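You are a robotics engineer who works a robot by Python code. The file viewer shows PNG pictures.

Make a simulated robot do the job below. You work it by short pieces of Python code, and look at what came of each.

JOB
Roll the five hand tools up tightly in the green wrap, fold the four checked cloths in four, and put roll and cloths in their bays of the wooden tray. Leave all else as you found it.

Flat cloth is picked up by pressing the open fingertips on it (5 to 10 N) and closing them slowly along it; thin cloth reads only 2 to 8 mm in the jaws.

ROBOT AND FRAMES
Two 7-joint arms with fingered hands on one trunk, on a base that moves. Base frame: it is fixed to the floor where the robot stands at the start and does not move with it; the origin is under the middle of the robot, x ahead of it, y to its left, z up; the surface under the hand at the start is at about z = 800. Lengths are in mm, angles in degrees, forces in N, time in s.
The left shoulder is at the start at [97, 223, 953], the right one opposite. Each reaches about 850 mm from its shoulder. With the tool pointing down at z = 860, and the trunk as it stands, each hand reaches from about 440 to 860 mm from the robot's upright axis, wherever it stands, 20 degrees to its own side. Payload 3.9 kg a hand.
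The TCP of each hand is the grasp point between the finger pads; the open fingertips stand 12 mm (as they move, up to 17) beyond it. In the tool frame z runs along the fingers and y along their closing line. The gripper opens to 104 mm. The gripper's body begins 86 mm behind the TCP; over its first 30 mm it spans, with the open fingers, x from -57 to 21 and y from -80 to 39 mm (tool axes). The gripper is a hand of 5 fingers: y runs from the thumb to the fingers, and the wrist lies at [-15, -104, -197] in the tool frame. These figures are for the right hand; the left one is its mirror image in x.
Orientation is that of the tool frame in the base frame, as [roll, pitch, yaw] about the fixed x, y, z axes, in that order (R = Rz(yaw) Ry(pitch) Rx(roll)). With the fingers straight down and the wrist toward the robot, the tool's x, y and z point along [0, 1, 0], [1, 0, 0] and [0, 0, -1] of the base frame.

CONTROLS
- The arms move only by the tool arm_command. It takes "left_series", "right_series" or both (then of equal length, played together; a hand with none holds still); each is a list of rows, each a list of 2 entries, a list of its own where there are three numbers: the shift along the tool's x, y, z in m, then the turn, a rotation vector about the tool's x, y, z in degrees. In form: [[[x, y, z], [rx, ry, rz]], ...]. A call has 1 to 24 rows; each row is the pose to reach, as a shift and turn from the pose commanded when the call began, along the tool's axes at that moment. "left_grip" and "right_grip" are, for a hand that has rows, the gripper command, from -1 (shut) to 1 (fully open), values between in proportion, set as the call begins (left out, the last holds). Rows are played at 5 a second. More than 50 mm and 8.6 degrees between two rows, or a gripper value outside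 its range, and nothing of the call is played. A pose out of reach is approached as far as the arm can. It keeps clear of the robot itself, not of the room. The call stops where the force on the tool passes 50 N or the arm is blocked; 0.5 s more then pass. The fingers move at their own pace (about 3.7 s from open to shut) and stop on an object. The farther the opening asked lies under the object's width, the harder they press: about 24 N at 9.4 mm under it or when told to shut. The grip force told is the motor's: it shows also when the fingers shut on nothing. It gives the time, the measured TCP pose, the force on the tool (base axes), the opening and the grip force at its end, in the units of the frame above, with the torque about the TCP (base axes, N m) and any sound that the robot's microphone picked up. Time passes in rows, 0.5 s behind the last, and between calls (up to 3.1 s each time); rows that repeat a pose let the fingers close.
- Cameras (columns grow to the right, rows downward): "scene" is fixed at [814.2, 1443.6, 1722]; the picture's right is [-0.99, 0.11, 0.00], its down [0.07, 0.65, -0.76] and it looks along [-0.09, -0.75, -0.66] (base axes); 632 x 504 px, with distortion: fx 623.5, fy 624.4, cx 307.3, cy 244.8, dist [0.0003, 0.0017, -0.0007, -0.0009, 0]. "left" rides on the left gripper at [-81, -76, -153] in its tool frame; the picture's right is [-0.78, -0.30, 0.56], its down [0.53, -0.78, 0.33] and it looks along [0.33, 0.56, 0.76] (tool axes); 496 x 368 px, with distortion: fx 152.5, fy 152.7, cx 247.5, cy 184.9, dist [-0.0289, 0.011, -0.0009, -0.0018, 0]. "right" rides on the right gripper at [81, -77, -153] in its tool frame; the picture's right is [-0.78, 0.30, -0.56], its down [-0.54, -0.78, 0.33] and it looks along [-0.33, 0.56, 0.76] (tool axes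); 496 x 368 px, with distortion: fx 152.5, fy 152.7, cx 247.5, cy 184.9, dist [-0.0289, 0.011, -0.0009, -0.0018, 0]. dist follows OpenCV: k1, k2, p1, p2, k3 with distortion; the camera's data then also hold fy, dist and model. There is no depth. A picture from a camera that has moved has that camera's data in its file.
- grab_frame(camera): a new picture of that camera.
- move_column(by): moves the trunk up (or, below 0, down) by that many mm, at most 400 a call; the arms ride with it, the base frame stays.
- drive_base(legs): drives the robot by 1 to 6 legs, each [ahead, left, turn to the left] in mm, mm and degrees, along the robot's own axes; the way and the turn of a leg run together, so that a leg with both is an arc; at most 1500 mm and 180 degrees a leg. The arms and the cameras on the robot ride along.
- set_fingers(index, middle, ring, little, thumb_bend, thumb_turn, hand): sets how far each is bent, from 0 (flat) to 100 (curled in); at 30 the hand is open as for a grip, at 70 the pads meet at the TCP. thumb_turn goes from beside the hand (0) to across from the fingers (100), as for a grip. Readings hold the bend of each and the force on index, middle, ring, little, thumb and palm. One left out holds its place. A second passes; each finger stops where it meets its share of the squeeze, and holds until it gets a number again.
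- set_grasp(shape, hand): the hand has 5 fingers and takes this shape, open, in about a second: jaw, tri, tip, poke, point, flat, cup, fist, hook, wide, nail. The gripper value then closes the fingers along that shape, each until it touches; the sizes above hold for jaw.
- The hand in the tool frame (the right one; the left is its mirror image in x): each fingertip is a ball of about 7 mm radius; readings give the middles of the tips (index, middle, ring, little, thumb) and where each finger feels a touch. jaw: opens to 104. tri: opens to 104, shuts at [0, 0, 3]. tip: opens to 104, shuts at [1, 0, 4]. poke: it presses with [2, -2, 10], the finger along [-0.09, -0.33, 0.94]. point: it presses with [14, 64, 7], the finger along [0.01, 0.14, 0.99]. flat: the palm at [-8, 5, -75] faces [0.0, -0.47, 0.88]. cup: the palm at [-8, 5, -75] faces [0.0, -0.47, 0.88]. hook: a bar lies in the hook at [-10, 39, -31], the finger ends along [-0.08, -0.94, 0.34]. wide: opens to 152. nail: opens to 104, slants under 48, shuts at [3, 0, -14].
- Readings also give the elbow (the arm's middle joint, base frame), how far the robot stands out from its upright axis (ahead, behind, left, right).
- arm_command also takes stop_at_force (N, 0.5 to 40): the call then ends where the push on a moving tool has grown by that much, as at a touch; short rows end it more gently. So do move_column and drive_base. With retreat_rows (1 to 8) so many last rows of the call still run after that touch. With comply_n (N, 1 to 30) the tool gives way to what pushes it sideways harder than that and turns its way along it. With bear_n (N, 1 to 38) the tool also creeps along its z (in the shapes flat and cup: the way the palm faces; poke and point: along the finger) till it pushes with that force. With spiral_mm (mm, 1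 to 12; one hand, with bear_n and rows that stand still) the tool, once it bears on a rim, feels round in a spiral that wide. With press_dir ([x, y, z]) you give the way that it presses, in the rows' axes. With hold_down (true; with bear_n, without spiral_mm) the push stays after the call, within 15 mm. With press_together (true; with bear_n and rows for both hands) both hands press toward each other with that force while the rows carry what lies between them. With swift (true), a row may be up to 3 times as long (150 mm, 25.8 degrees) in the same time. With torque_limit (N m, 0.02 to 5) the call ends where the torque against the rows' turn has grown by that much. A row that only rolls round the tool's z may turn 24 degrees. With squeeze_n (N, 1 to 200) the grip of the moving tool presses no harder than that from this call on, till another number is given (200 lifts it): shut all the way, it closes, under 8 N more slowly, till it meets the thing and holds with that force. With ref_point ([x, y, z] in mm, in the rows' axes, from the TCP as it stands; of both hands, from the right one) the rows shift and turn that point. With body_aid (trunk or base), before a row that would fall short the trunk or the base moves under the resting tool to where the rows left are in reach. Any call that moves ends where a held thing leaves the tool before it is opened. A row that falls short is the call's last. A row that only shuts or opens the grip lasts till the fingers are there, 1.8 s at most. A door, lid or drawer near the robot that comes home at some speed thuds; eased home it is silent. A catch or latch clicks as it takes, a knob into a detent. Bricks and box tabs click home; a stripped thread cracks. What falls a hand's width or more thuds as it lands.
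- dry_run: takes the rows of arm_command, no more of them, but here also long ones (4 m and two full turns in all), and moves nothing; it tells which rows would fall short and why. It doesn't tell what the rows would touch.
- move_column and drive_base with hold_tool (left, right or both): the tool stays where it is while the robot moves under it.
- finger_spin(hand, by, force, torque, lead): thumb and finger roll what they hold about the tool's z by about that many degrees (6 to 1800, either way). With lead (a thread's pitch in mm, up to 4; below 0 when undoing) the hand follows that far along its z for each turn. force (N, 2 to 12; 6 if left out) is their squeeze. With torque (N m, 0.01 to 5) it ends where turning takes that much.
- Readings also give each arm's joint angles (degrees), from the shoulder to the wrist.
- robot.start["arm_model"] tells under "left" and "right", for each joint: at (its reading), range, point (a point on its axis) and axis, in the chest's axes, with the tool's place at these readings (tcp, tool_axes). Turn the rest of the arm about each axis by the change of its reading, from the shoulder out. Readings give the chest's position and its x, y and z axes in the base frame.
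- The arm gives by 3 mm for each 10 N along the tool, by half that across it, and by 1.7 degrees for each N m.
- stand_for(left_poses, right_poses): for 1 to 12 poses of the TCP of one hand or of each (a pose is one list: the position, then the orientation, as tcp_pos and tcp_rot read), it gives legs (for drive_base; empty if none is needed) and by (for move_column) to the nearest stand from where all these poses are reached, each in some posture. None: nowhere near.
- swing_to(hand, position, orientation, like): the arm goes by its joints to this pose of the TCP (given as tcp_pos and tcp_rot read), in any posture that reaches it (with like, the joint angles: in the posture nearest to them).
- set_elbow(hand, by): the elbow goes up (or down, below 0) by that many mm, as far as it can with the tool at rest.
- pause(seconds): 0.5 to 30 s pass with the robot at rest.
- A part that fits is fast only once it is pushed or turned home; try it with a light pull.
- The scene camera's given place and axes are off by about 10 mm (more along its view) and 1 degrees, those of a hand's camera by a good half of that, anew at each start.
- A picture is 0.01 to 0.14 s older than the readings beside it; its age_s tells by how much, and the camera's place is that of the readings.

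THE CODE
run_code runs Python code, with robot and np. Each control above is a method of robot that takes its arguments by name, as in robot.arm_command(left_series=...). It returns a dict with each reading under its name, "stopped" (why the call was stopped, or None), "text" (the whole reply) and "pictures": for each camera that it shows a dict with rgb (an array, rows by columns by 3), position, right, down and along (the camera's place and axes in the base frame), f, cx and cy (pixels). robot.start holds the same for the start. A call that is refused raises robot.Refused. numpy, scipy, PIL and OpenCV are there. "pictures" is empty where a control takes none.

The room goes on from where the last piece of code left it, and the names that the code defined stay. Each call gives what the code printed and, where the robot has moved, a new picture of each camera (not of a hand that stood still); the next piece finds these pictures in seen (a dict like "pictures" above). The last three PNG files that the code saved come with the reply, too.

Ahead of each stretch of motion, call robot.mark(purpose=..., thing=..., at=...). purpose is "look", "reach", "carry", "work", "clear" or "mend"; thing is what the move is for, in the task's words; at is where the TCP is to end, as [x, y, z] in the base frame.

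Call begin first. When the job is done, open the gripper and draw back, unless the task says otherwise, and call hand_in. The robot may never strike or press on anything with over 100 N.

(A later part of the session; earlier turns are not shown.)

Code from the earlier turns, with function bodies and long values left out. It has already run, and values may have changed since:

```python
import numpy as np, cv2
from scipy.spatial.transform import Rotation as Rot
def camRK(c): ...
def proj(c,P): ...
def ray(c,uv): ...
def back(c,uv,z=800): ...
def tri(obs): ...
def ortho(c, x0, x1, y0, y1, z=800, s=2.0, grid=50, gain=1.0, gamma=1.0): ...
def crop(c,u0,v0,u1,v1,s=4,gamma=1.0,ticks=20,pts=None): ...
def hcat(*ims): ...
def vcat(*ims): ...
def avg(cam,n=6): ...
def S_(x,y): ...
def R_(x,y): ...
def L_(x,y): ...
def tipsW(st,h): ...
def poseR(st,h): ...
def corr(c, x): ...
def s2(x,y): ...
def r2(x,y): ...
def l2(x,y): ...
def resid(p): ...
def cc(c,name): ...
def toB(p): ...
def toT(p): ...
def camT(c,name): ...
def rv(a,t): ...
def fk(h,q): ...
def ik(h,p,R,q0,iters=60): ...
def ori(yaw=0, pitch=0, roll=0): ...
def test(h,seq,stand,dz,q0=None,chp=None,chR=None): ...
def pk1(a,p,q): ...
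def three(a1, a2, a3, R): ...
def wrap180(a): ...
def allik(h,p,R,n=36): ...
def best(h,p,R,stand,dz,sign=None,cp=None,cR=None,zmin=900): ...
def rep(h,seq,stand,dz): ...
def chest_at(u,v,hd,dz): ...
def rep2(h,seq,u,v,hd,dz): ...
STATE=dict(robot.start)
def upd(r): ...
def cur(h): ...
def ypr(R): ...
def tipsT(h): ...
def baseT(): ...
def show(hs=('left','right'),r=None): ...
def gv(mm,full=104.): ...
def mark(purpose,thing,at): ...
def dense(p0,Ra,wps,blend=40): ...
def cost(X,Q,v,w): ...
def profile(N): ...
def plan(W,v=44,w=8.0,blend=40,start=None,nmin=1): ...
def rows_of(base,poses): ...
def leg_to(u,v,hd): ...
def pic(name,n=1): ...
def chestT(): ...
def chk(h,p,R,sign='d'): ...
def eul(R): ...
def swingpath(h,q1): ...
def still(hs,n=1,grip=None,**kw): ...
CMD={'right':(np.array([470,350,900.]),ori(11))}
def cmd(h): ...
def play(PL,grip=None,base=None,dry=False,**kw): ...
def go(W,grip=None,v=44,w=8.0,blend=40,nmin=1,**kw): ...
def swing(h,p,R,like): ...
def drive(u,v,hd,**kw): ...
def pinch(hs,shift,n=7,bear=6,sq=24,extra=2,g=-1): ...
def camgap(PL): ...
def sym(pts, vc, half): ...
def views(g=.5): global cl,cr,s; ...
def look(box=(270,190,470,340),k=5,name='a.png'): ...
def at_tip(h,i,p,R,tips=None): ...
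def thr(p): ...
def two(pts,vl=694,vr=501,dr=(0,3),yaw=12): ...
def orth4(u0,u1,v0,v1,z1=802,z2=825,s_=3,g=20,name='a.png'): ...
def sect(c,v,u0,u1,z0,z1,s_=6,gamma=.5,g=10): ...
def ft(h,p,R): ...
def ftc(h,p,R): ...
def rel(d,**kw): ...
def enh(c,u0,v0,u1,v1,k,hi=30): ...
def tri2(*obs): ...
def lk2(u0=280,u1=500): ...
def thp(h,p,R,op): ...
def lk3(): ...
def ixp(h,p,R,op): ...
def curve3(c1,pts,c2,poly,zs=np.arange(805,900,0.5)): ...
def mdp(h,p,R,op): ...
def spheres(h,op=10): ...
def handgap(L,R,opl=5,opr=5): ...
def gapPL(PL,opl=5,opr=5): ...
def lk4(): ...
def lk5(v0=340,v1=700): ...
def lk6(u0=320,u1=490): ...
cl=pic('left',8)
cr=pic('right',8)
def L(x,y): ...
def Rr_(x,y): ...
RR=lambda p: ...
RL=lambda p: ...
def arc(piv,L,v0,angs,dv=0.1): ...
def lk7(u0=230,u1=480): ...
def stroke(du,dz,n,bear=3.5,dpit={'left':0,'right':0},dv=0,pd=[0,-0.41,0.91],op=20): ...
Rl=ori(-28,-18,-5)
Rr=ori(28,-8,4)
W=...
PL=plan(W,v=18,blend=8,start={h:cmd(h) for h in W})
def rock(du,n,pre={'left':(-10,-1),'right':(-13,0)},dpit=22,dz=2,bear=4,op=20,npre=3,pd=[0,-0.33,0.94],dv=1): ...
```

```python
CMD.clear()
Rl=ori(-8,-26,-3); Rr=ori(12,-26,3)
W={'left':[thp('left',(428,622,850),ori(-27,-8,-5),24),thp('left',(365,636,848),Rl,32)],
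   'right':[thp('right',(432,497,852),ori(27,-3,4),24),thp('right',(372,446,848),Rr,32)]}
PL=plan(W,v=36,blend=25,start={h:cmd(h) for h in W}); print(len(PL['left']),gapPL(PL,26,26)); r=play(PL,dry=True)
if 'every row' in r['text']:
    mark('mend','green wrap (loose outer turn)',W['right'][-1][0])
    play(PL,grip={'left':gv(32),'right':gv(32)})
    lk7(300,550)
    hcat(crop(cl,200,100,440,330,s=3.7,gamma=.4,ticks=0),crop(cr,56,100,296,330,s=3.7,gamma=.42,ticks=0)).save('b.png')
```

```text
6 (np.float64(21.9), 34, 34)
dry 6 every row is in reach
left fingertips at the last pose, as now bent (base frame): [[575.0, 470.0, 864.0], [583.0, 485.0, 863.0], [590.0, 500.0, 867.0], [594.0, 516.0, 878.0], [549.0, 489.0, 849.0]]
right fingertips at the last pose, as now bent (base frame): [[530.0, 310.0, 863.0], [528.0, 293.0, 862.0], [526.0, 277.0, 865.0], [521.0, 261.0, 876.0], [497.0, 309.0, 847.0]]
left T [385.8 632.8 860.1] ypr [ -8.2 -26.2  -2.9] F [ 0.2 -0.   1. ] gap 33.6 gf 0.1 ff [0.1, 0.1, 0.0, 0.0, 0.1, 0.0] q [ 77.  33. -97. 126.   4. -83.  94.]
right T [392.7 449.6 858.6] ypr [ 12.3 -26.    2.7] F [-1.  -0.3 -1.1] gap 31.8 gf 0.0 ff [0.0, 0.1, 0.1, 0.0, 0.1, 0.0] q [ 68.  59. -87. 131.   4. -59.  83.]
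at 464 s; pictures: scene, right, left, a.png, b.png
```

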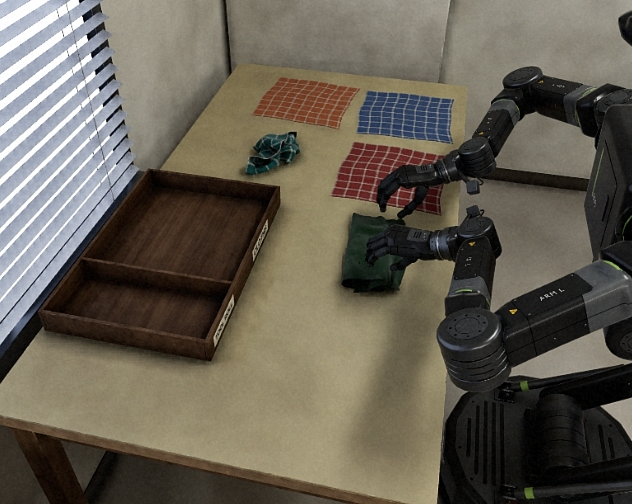

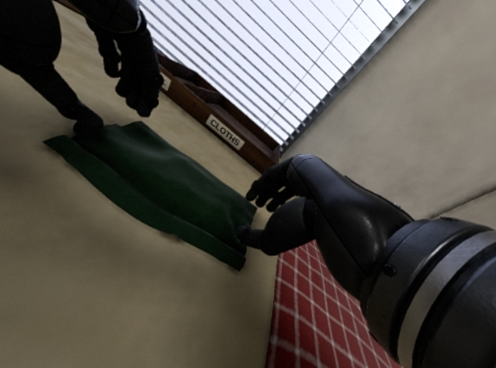

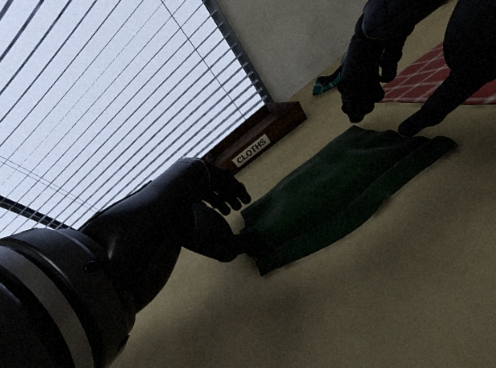

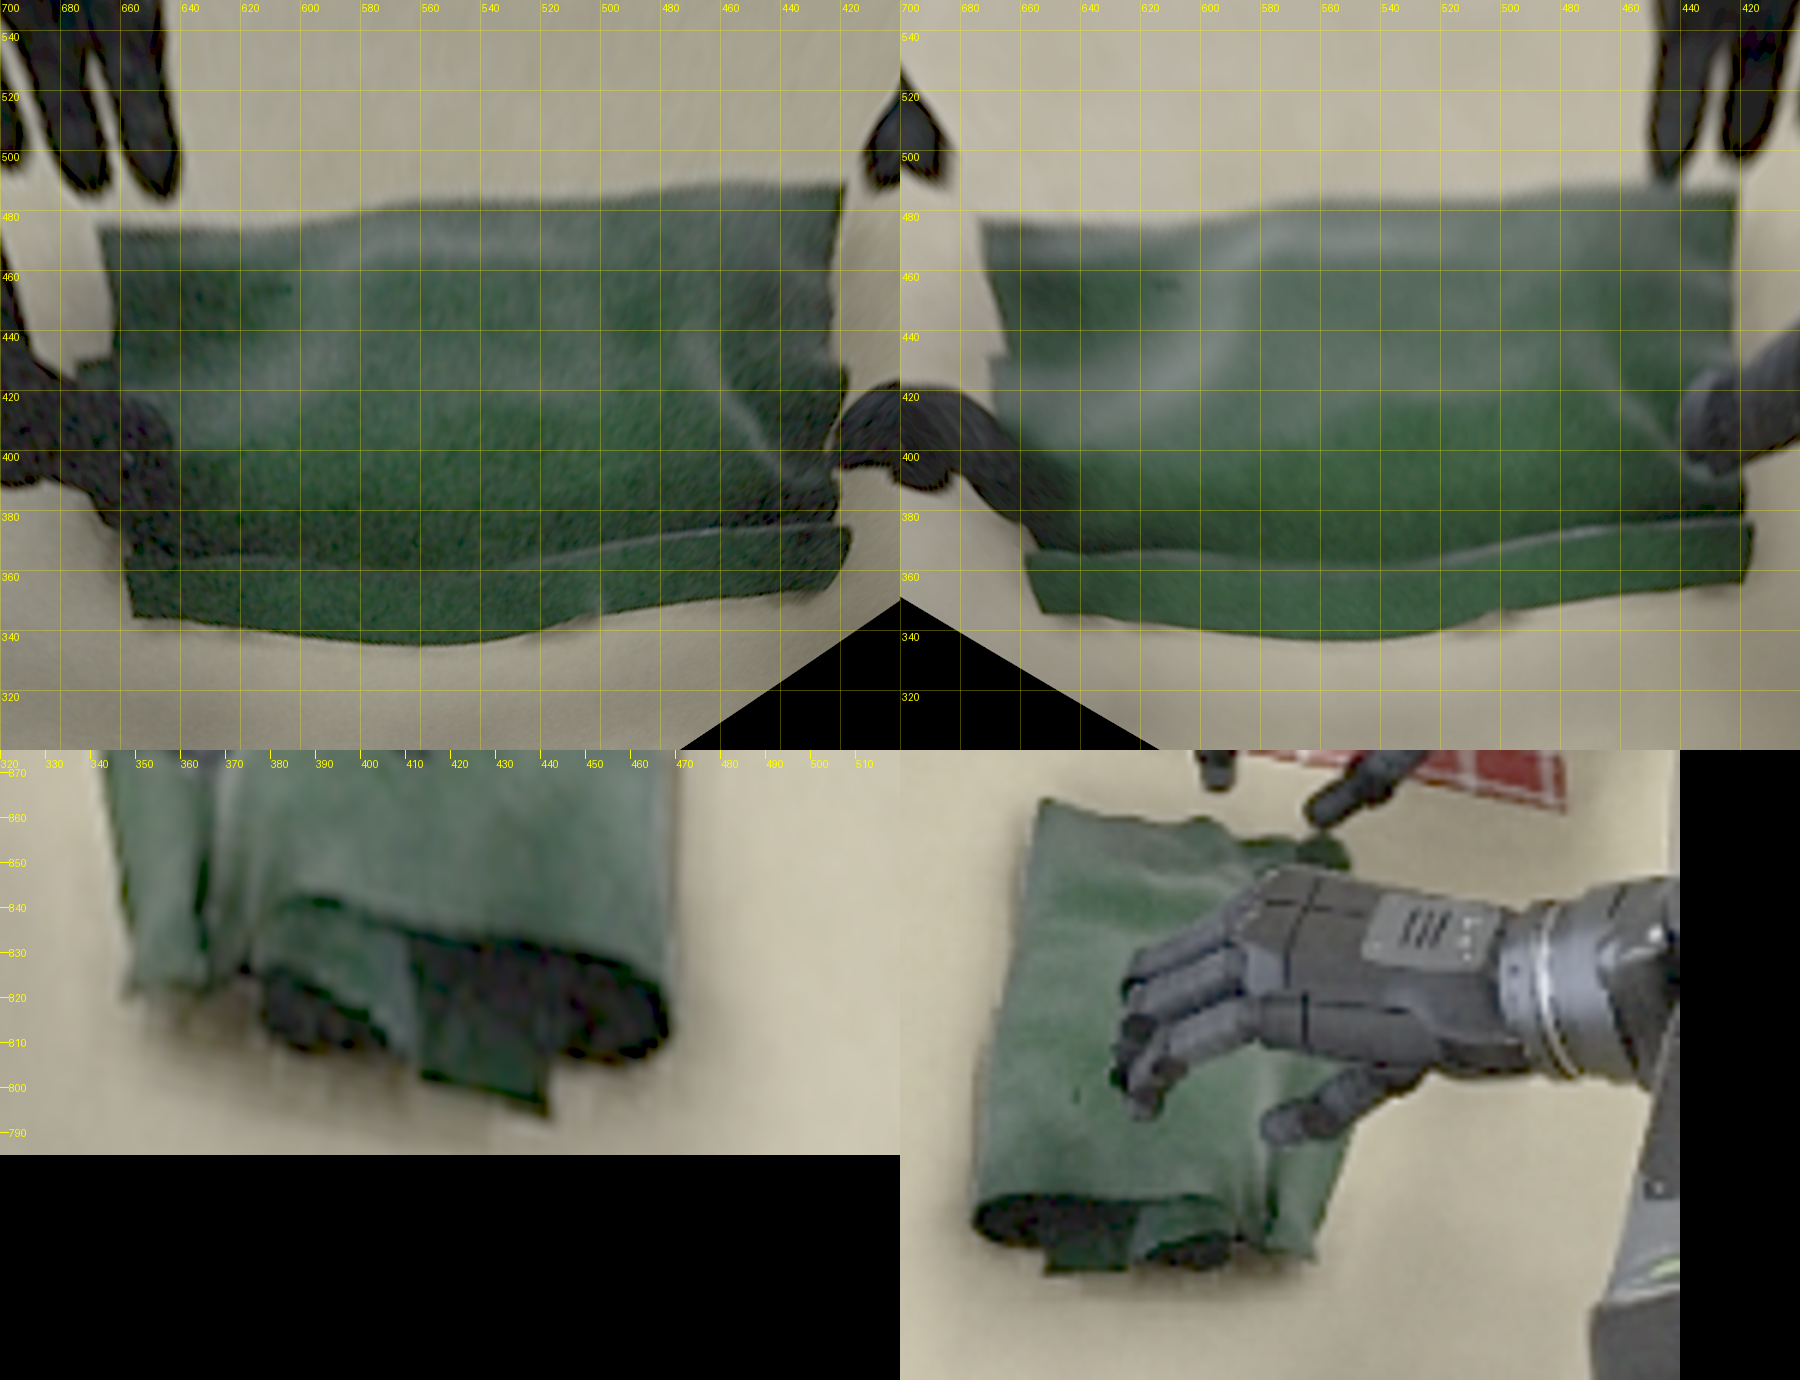

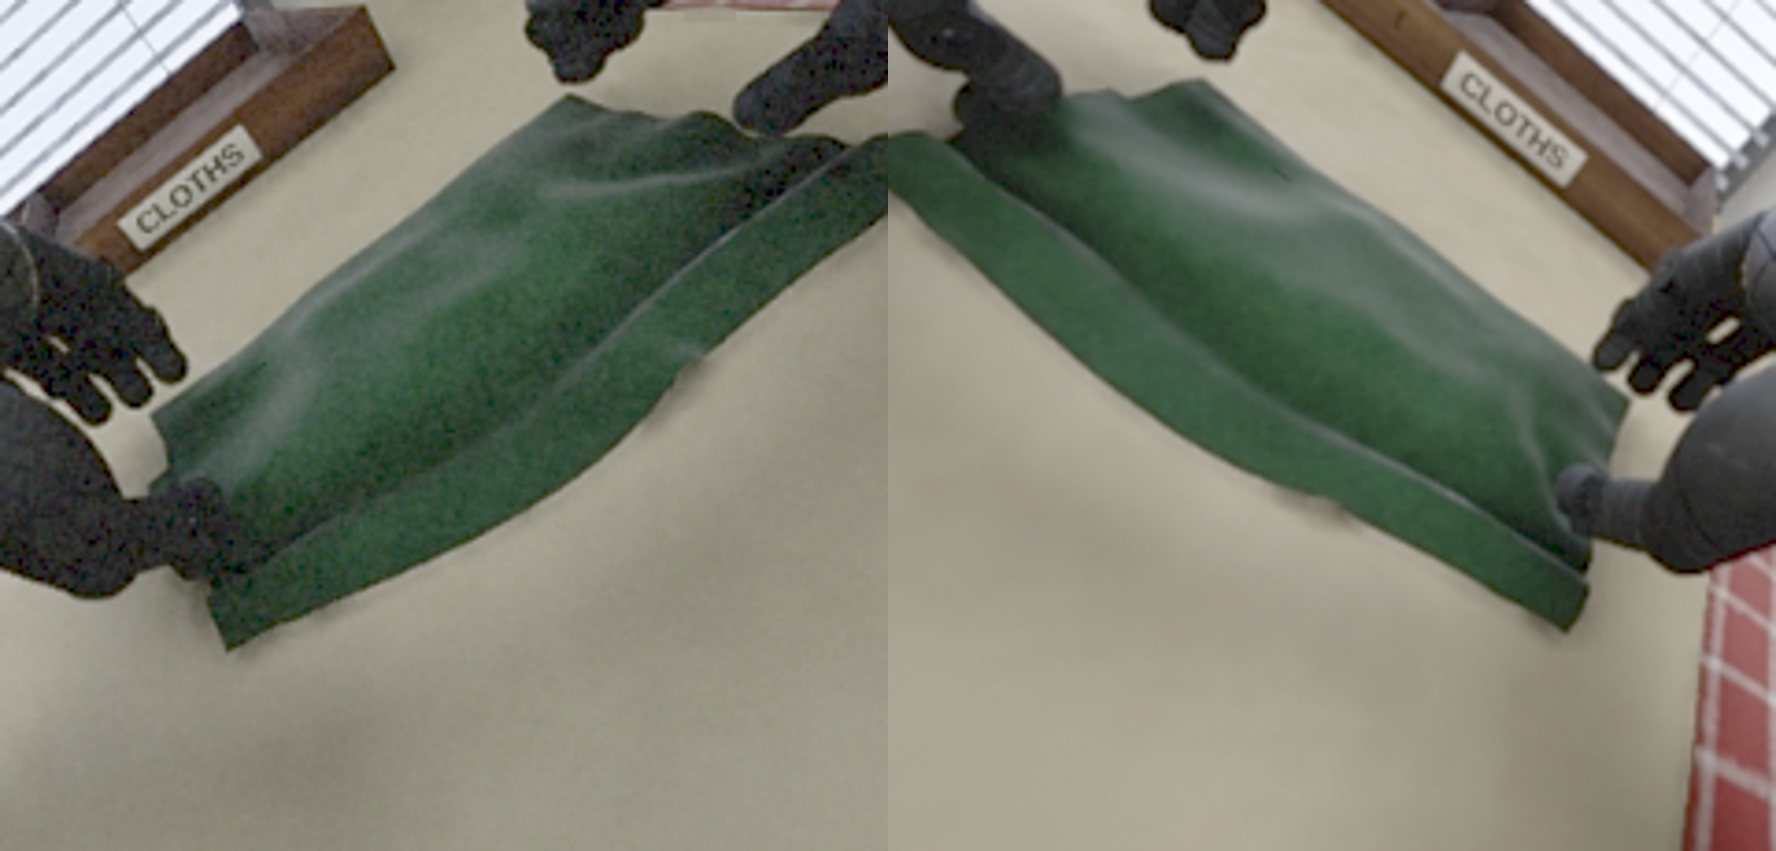

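```python
Rl=ori(-8,-24,-3); Rr=ori(12,-24,3)
W={'left':[thp('left',(352,637,825),Rl,32),thp('left',(351,637,811),Rl,32)],
   'right':[thp('right',(361,446,825),Rr,32),thp('right',(360,446,811),Rr,32)]}
PL=plan(W,v=22,blend=10,start={h:cmd(h) for h in W})
mark('mend','green wrap (draw the end back)',thp('right',(320,444,810),Rr,32)[0])
play(PL)
print(tipsT('left')[[0,1,4]]);print(tipsT('right')[[0,1,4]])
CMD.clear()
PL={h:[cur(h)]*2+[(cur(h)[0]+np.array([-40*(i+1)/8,-2*(i+1)/8,0]),cur(h)[1]) for i in range(8)] for h in ('left','right')}
r=play(PL,dry=True)
if 'every row' in r['text']:
    play(PL,bear_n=4,press_dir=[0,-0.41,0.91])
    print(tipsT('left')[[0,1,4]]);print(tipsT('right')[[0,1,4]])
lk7(280,530)
```

```text
left T [371.9 633.6 822.6] ypr [ -8.1 -24.   -3.1] F [ 0.2 -0.2  1.3] gap 33.6 gf 0.1 ff [0.0, 0.0, 0.0, 0.0, 0.1, 0.1] q [  73.   33. -100.  125.    0.  -82.   96.]
right T [380.6 448.9 821.6] ypr [ 12.1 -23.9   2.8] F [-1.1 -0.7  1.7] gap 32.2 gf 0.0 ff [0.0, 0.0, 0.1, 0.0, 0.1, 0.0] q [ 65.  58. -90. 129.  -0. -58.  86.]
[[394.2 624.2 828.9]
 [396.1 641.7 828.7]
 [351.4 636.5 809.9]]
[[401.  459.7 827.7]
 [405.4 443.3 826.2]
 [361.4 445.8 809.9]]
dry 10 every row is in reach
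left fingertips at the last pose, as now bent (base frame): [[530.0, 482.0, 829.0], [537.0, 498.0, 827.0], [544.0, 513.0, 830.0], [548.0, 529.0, 842.0], [493.0, 507.0, 810.0]]
right fingertips at the last pose, as now bent (base frame): [[485.0, 324.0, 827.0], [484.0, 307.0, 826.0], [482.0, 291.0, 830.0], [478.0, 275.0, 841.0], [443.0, 322.0, 809.0]]
left T [331.3 631.6 820.8] ypr [ -8.1 -24.2  -3.3] F [ 1.4 -0.8  4.7] gap 31.1 gf 0.1 ff [0.1, 0.1, 0.1, 0.0, 0.6, 0.1] q [  70.   32. -101.  131.   -4.  -89.   97.]
right T [340.9 447.7 822.2] ypr [ 12.1 -24.1   2.8] F [ 0.5 -0.   5.4] gap 32.5 gf 0.1 ff [0.0, 0.0, 0.0, 0.1, 0.0, 0.1] q [ 61.  61. -90. 136.  -5. -62.  87.]
[[352.6 622.2 827.1]
 [355.5 639.7 826.9]
 [313.7 634.4 809. ]]
[[361.3 458.5 828.4]
 [365.7 442.1 826.9]
 [320.7 443.6 809.1]]
at 468 s; pictures: scene, right, left, a.png
```

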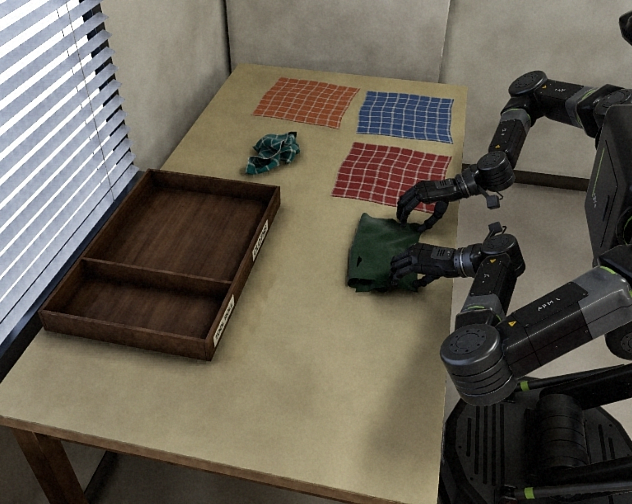

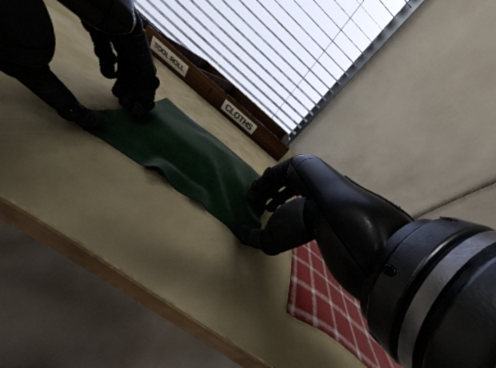

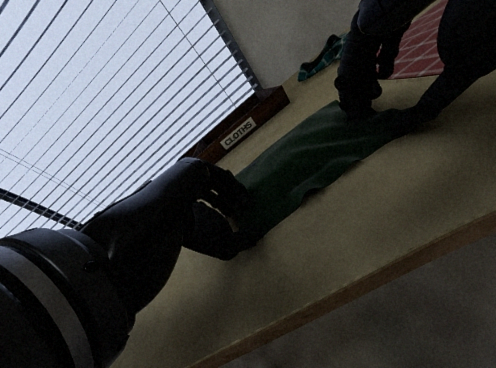

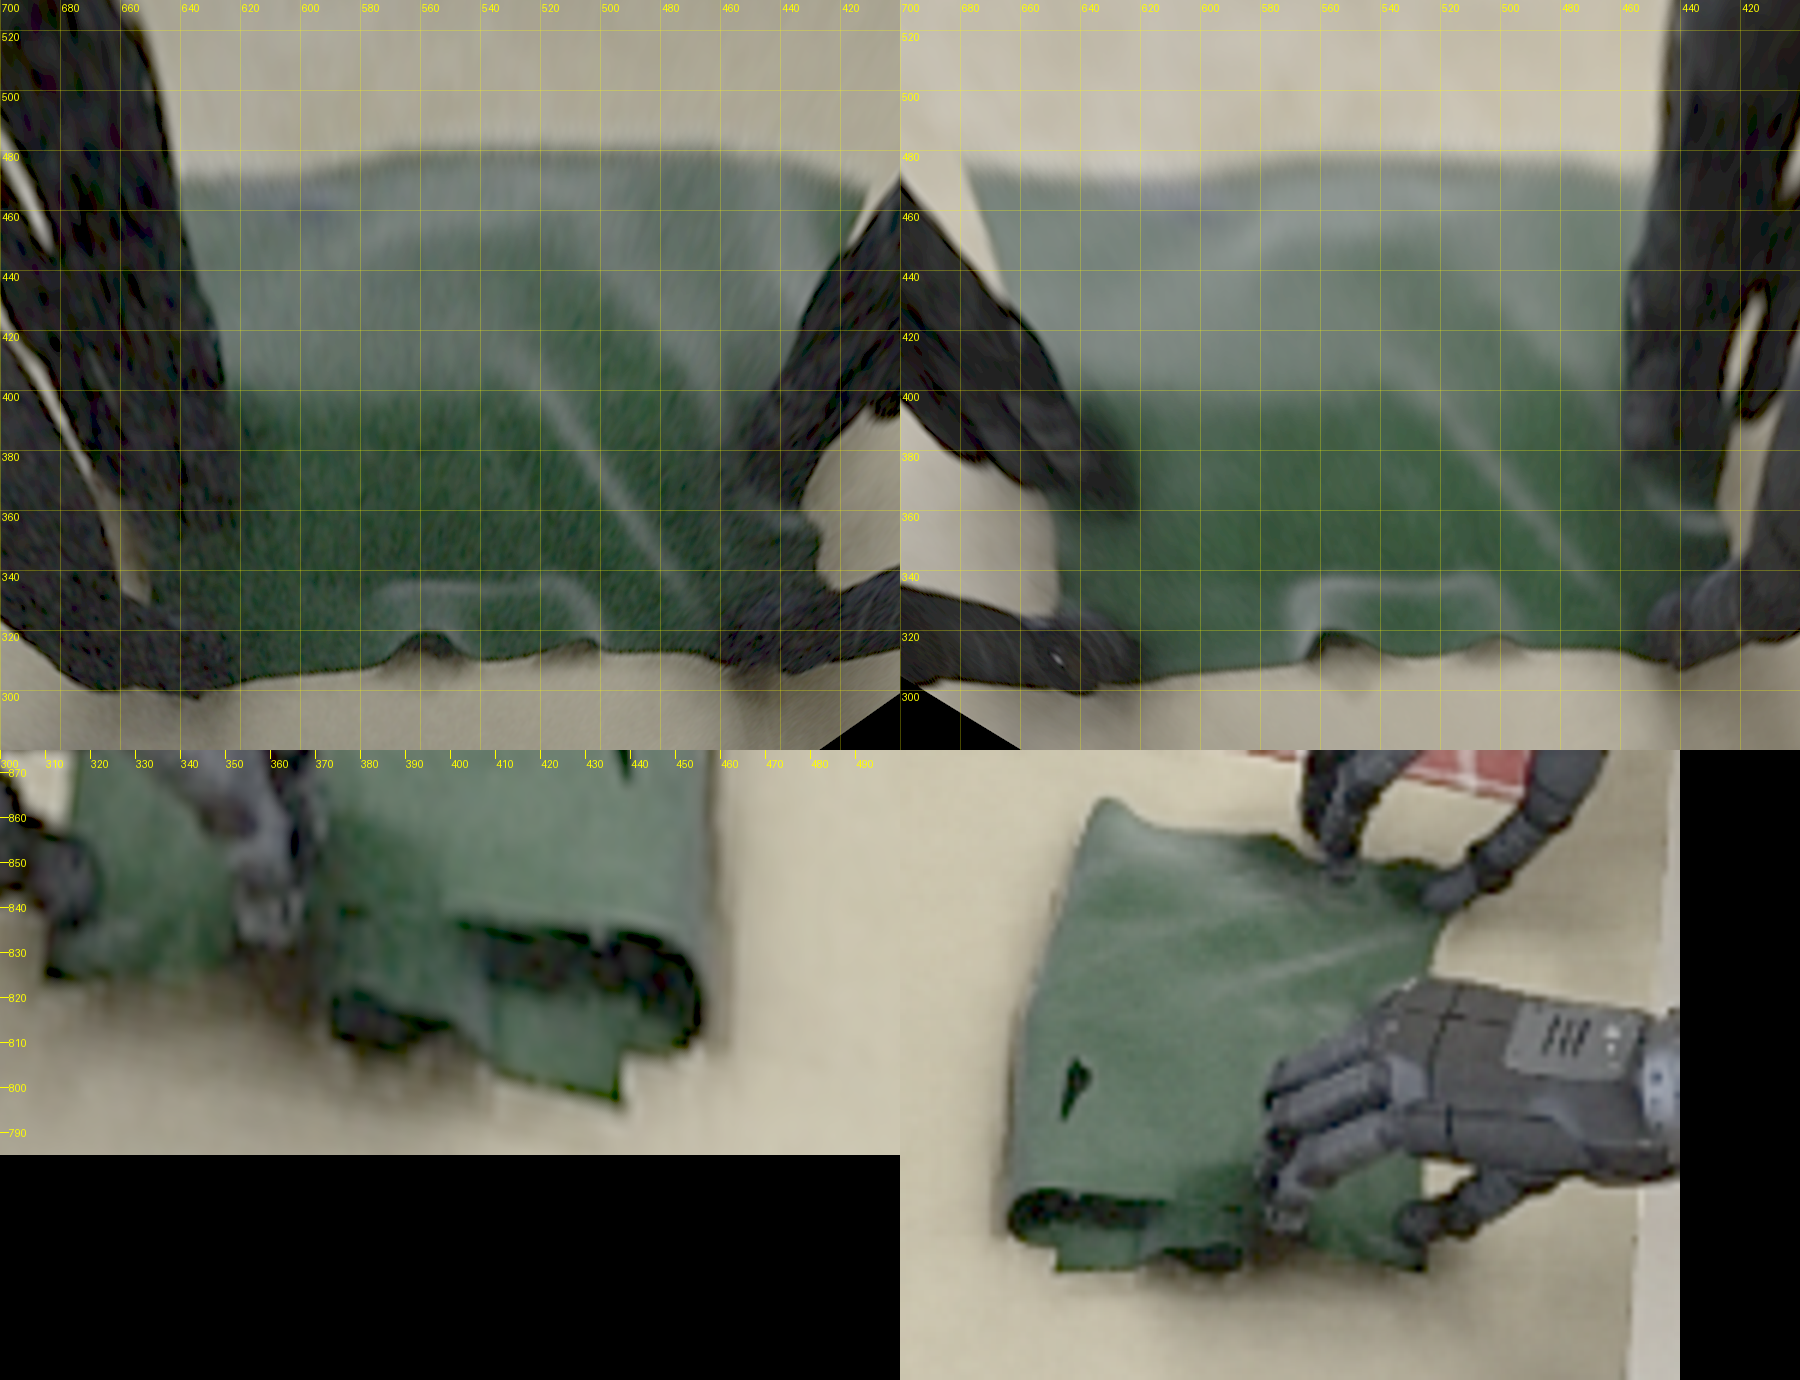

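```python
CMD.clear()
Rl=ori(-8,-2,-3); Rr=ori(12,-2,3)
tl=tipsT('left')[4]; tr=tipsT('right')[4]
W={'left':[thp('left',(tl[0]-1,tl[1],809.3),Rl,32)],'right':[thp('right',(tr[0],tr[1],809.3),Rr,32)]}
PL=plan(W,v=22,w=7,start={h:cur(h) for h in W}); print(len(PL['left']),gapPL(PL,32,32))
PL={h:PL[h]+[PL[h][-1]]*2 for h in PL}
mark('mend','green wrap (pinch the end)',W['right'][0][0])
play(PL,bear_n=6)
print(tipsT('left')[[0,1,4]]);print(tipsT('right')[[0,1,4]])
```

```text
5 (np.float64(22.5), 34, 34)
left T [336.2 632.2 815.3] ypr [-7.8 -2.3 -2.8] F [-0.9  1.1  4. ] gap 32.9 gf 0.0 ff [0.1, 0.1, 0.1, 0.0, 0.0, 0.0] q [ 75.  31. -90. 123.  30. -85.  87.]
right T [343.1 447.2 812.2] ypr [12.1 -1.9  2.8] F [-0.1 -0.4  0.9] gap 26.2 gf 1.7 ff [0.0, 0.0, 0.0, 0.0, 0.0, 0.0] q [ 73.  56. -88. 128.  34. -66.  72.]
[[359.2 621.8 813.1]
 [362.  639.6 811.3]
 [312.6 635.1 811.4]]
[[359.2 456.7 810.3]
 [365.1 441.4 809.5]
 [328.6 445.1 809.4]]
at 470 s; pictures: scene, right, left
```

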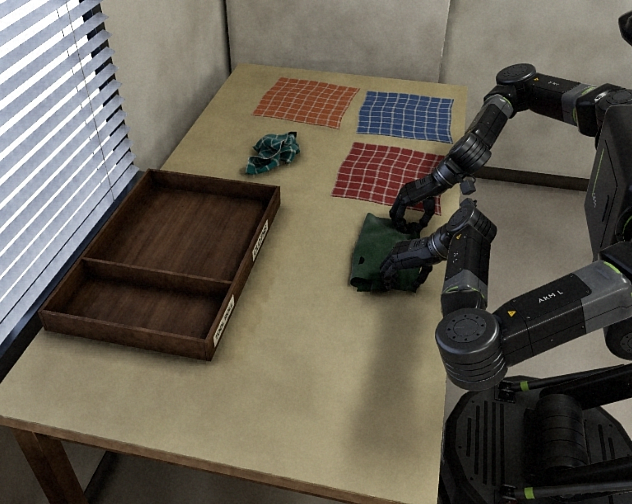

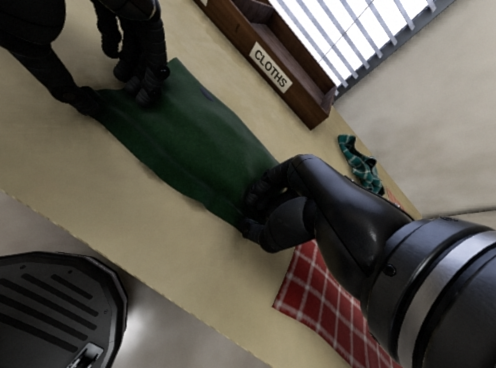

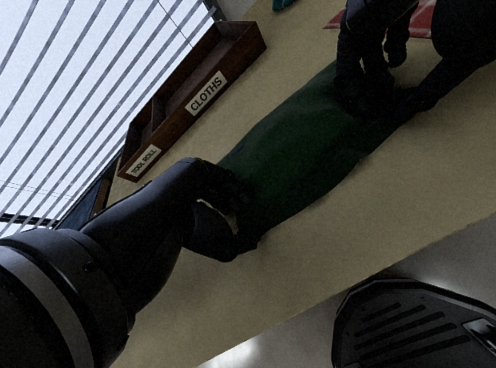

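```python
lk7(280,530); show()
print(STATE['left_fingertips'],STATE['right_fingertips']); print([k for k in STATE.keys()])
hcat(crop(cl,166,60,440,280,s=3.3,gamma=.4,ticks=0),crop(cr,56,60,330,280,s=3.3,gamma=.42,ticks=0)).save('b.png')
```

```text
left T [336.2 632.2 815.3] ypr [-7.8 -2.3 -2.8] F [-0.9  1.1  4. ] gap 32.9 gf 0.0 ff [0.1, 0.1, 0.1, 0.0, 0.0, 0.0] q [ 75.  31. -90. 123.  30. -85.  87.]
right T [343.1 447.2 812.2] ypr [12.1 -1.9  2.8] F [-0.1 -0.4  0.9] gap 26.2 gf 1.7 ff [0.0, 0.0, 0.0, 0.0, 0.0, 0.0] q [ 73.  56. -88. 128.  34. -66.  72.]
[[-7.1, 24.1, 3.5], [11.0, 24.4, 4.4], [27.9, 23.8, 0.8], [42.7, 25.7, -12.2], [-0.2, -23.9, 3.0]] [[5.8, 17.7, 2.8], [-10.5, 20.2, 2.9], [-27.0, 15.1, -0.1], [-44.1, 17.3, -12.1], [0.9, -14.7, 2.4]]
['stopped', 'text', 'time_s', 'left_tcp_pos', 'left_tcp_rot', 'left_wrist_force', 'left_torque', 'left_finger_gap', 'left_grip_force', 'left_shape', 'left_bend', 'left_finger forces', 'left_fingertips', 'left_joint angles', 'left_elbow', 'right_tcp_pos', 'right_tcp_rot', 'right_wrist_force', 'right_torque', 'right_finger_gap', 'right_grip_force', 'right_shape', 'right_bend', 'right_finger forces', 'right_fingertips', 'right_joint angles', 'right_elbow', 'trunk travel left (down, up)', 'robot x, y, heading', 'stands out', 'chest position', 'chest axes', 'pictures', 'arm_model', "right joints allow a turn about the tool's z of", 'left_mean force', 'right_mean force', 'right_touch', "left joints allow a turn about the tool's z of", 'left_touch', 'stopped in row 6 (left hand)', 'stopped in row 7 (left hand)', 'stopped in row 5 (right hand)', 'stopped in row 8 (right hand)', 'stopped in row 3 (right hand)', 'stopped in row 6 (right hand)', 'stopped in row 2 (right hand)', 'stopped in row 5 (left hand)', 'left_still pressing with']
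at 470 s; pictures: a.png, b.png
```

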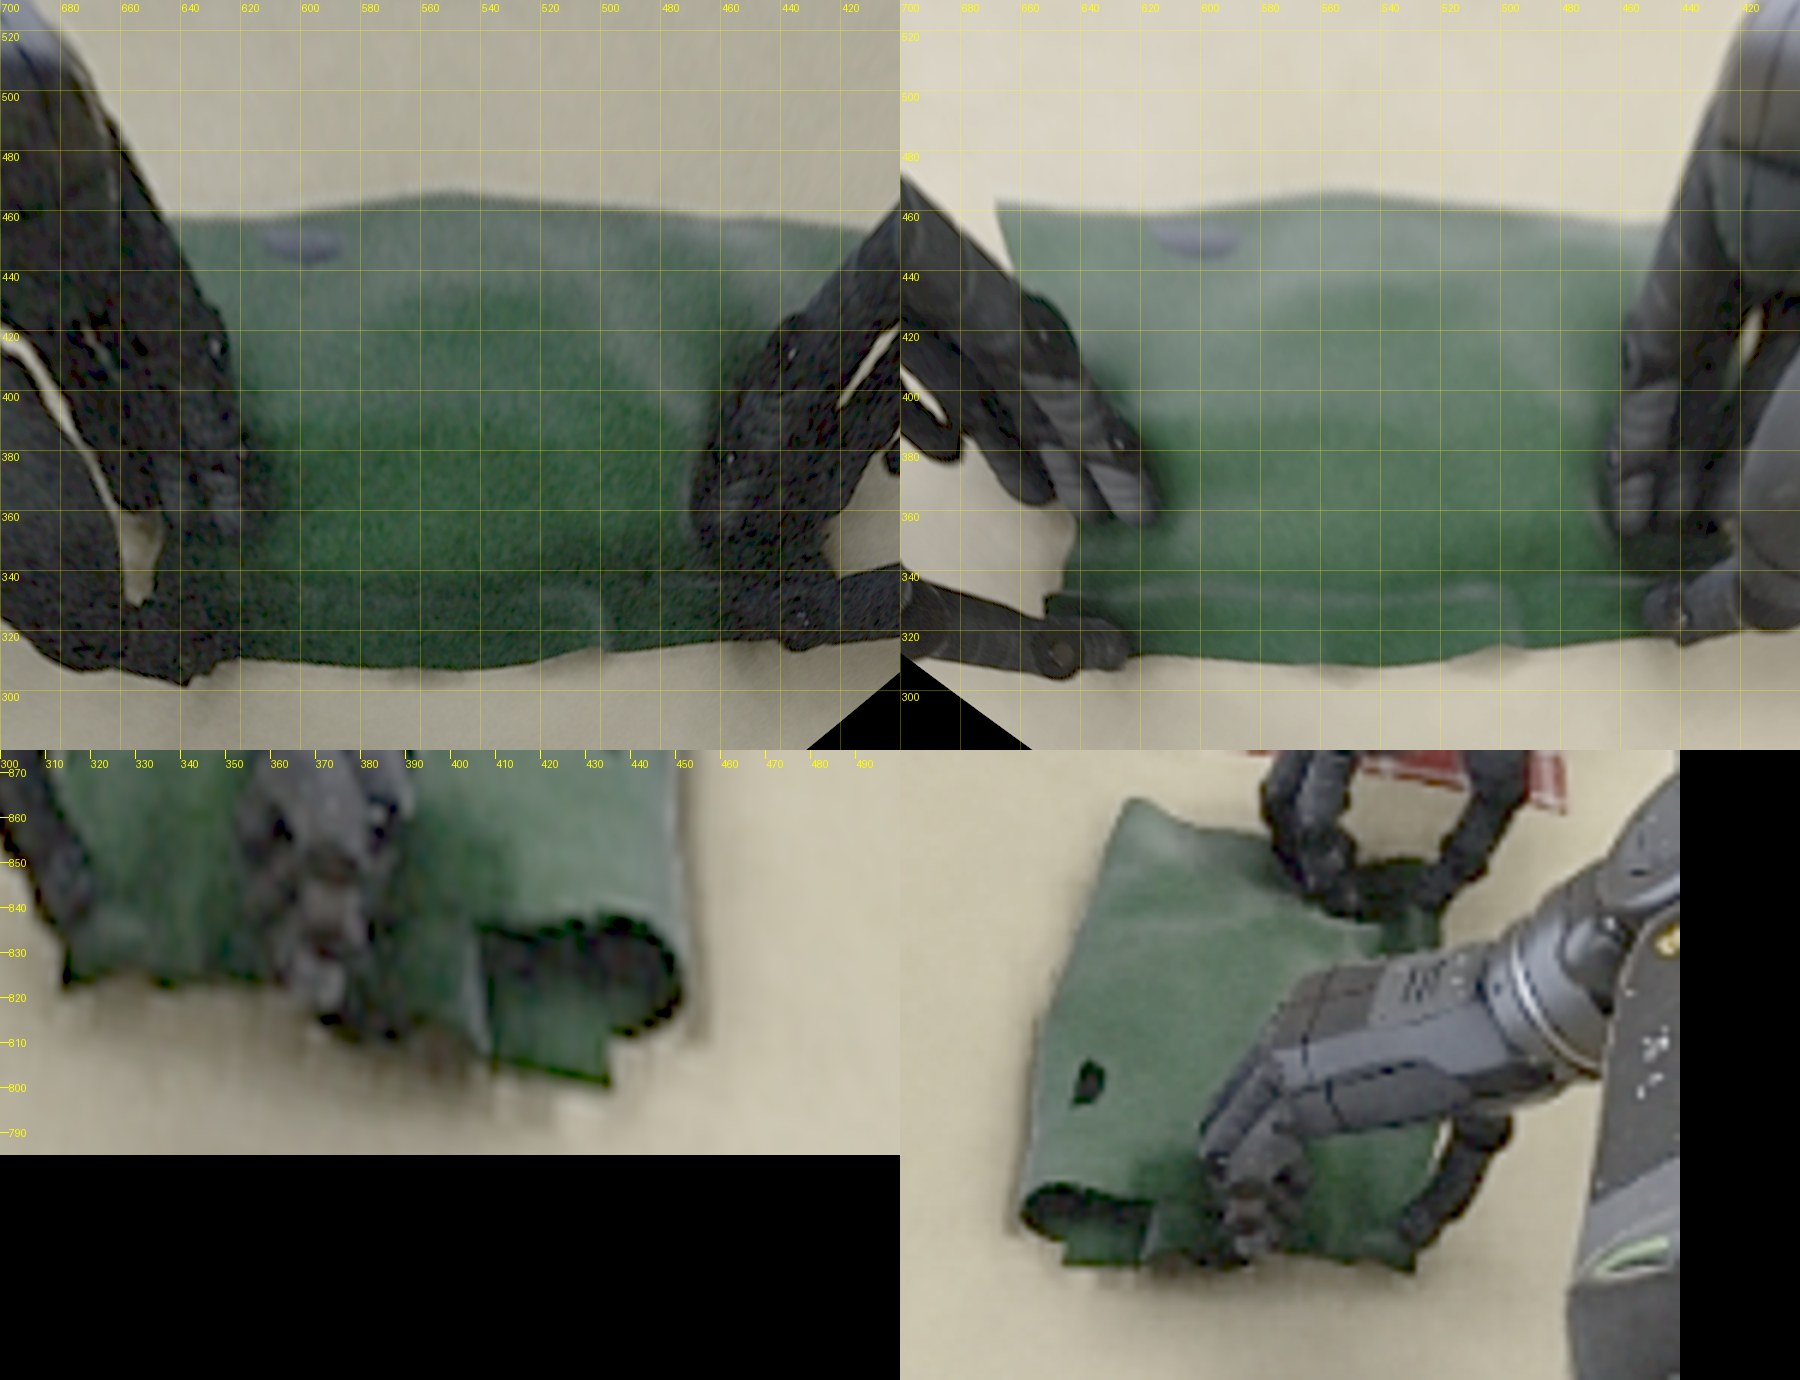

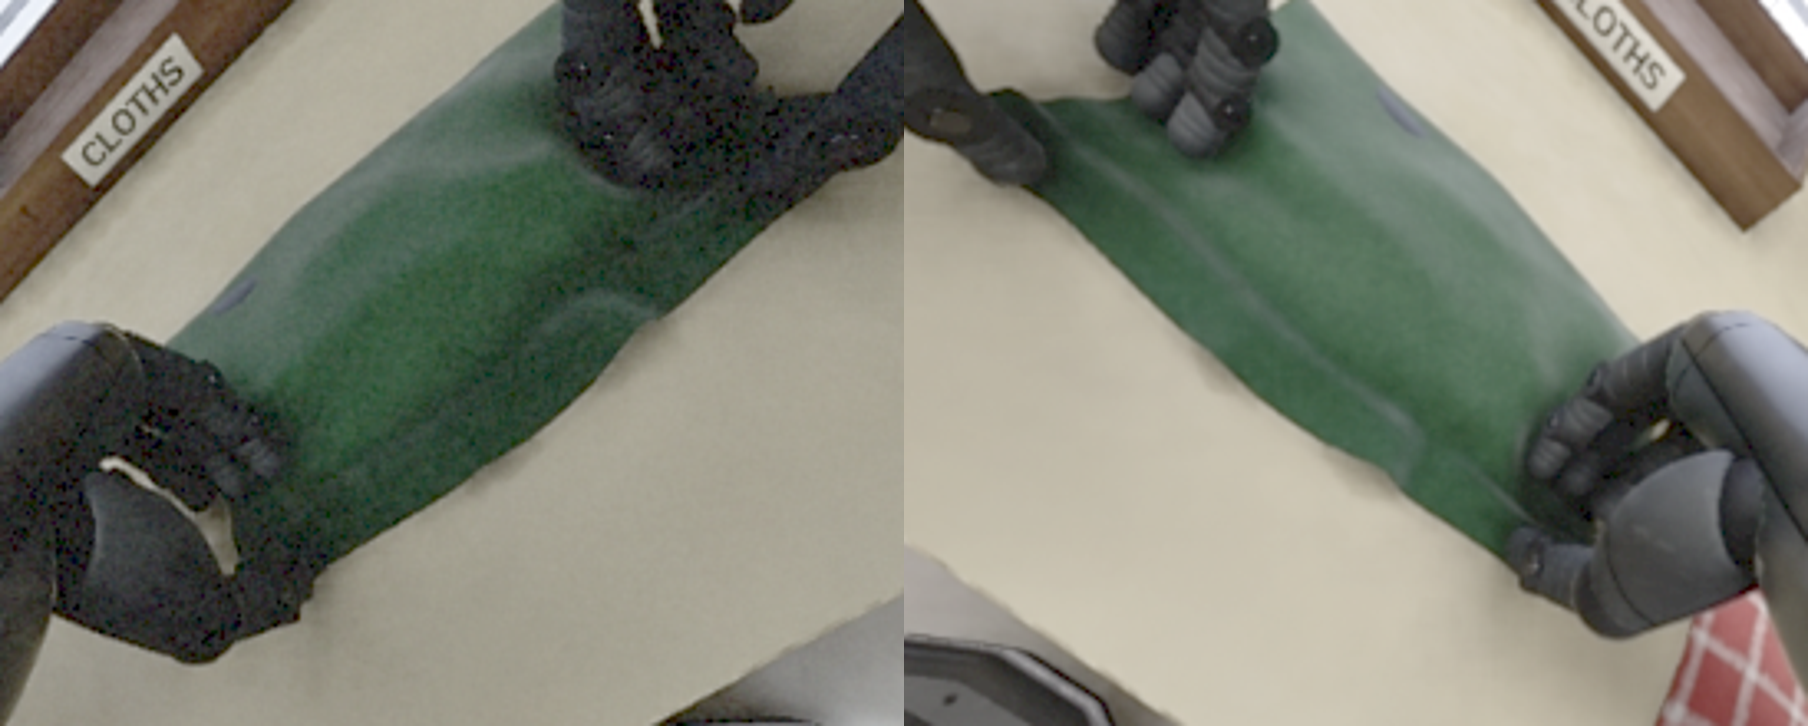

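```python
CMD.clear()
PL={'left':[(cur('left')[0]+np.array(d),cur('left')[1]) for d in [(-2,0,-0.5),(-4,0,-1.5),(-4,0,-2),(-4,0,-2)]],'right':[cur('right')]*4}
play(PL,bear_n=7)
print(tipsT('left')[[0,1,4]]);print(tipsT('right')[[0,1,4]])
if tipsT('left')[[0,1,4],2].max()<811.2:
    CMD.clear()
    n=6
    rows={'left':[[[0,9*min(1,(i+1)/(n-1))/1000,0],[0,0,0]] for i in range(n+3)],'right':[[[0,5*min(1,(i+1)/(n-1))/1000,0],[0,0,0]] for i in range(n+3)]}
    r=upd(robot.arm_command(left_series=rows['left'],right_series=rows['right'],left_grip=-1,right_grip=-1,bear_n=7,squeeze_n=20)); show(r=r)
    print(STATE['left_fingertips'],STATE['right_fingertips'])
```

```text
left T [332.9 631.9 813.2] ypr [-8.  -2.  -2.9] F [1.5 0.5 6.7] gap 32.9 gf 0.1 ff [0.1, 0.0, 0.1, 0.1, 0.0, 0.0] q [ 74.  31. -90. 124.  30. -85.  87.]
right T [343.4 447.5 812.5] ypr [12.2 -1.9  2.8] F [-0.5 -0.7  8.2] gap 22.8 gf 0.2 ff [0.0, 0.1, 0.1, 0.1, 0.1, 0.1] q [ 73.  56. -88. 128.  35. -66.  71.]
[[355.9 621.3 810.9]
 [357.  639.9 809.1]
 [311.1 634.7 810.5]]
[[357.9 457.  809.1]
 [363.6 440.  808.3]
 [326.4 443.5 809.9]]
left T [341.3 630.1 814. ] ypr [-8.1 -2.1 -3. ] F [ 0.2 -0.3  6. ] gap 0.0 gf 19.8 ff [0.1, 0.1, 0.1, 0.0, 0.1, 0.0] q [ 74.  31. -90. 122.  31. -84.  86.]
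right T [348.4 449.8 811.5] ypr [12.2 -2.2  2.8] F [-0.6  0.4  7.2] gap 3.1 gf 20.1 ff [0.0, 0.0, 0.0, 0.0, 0.0, 0.1] q [ 73.  55. -88. 127.  34. -66.  71.]
[[-4.3, 3.5, 4.4], [12.2, 2.5, 4.5], [26.2, -0.8, 1.0], [43.2, 1.4, -11.9], [1.3, -7.9, 4.8]] [[7.0, 6.7, 2.9], [-10.2, 6.7, 2.5], [-27.1, 3.0, -0.3], [-42.2, 4.6, -12.0], [0.9, 1.5, -0.4]]
at 474 s; pictures: scene, right, left
```

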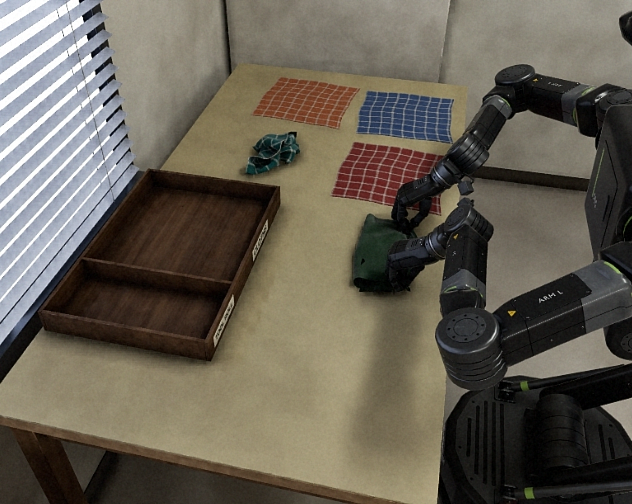

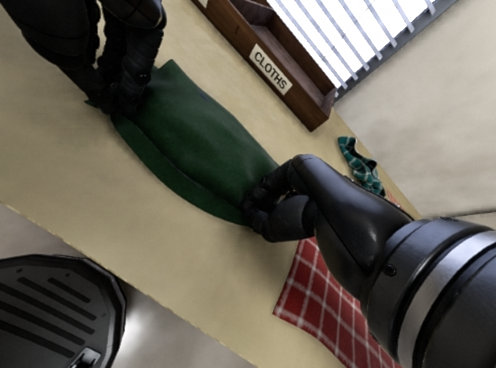

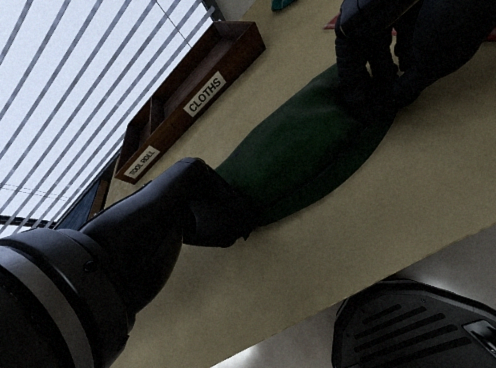

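```python
CMD.clear()
RR=lambda p:ori(14,p,4); RL=lambda p:ori(-8,p,-4)
W={'right':[((351,449,850),RR(-2)),((380,448,904),RR(-2)),((448,448,932),RR(-2))],
   'left':[((344,632,850),RL(-2)),((374,636,906),RL(-2)),((442,639,936),RL(-2))]}
PL=plan(W,v=26,start={h:cmd(h) for h in W}); print(len(PL['left']),gapPL(PL,0,0))
mark('mend','green wrap (gather the tools)',(448,448,932))
play(PL); print(STATE['left_fingertips'],STATE['right_fingertips'])
lk6(330,520)
```

```text
8 (np.float64(23.9), 34, 34)
STOPPED: stopped in row 7 (right hand): the held thing left the tool; the commanded pose is now the measured one
right T [437.7 446.5 922.7] ypr [13.8 -1.5  4. ] F [-0.  -0.6 -0.3] gap 0.0 gf 17.7 ff [0.0, 0.0, 0.0, 0.0, 0.0, 0.1] q [ 88.  50. -81. 112.  60. -67.  53.]
left T [431.7 638.7 927.3] ypr [-8.  -1.9 -3.7] F [0.4 0.2 0.4] gap 0.0 gf 20.2 ff [0.0, 0.1, 0.1, 0.0, 0.0, 0.0] q [ 87.  30. -79. 109.  50. -82.  70.]
[[-7.2, 4.1, 4.3], [11.7, 1.0, 3.9], [26.2, -0.8, 1.0], [43.2, 1.4, -11.9], [-0.1, -7.5, 2.7]] [[9.1, 7.4, 3.9], [-10.9, 3.3, 1.8], [-27.1, 3.0, -0.3], [-42.2, 4.6, -12.0], [0.2, 2.9, -0.7]]
at 476 s; pictures: scene, right, left, a.png
```

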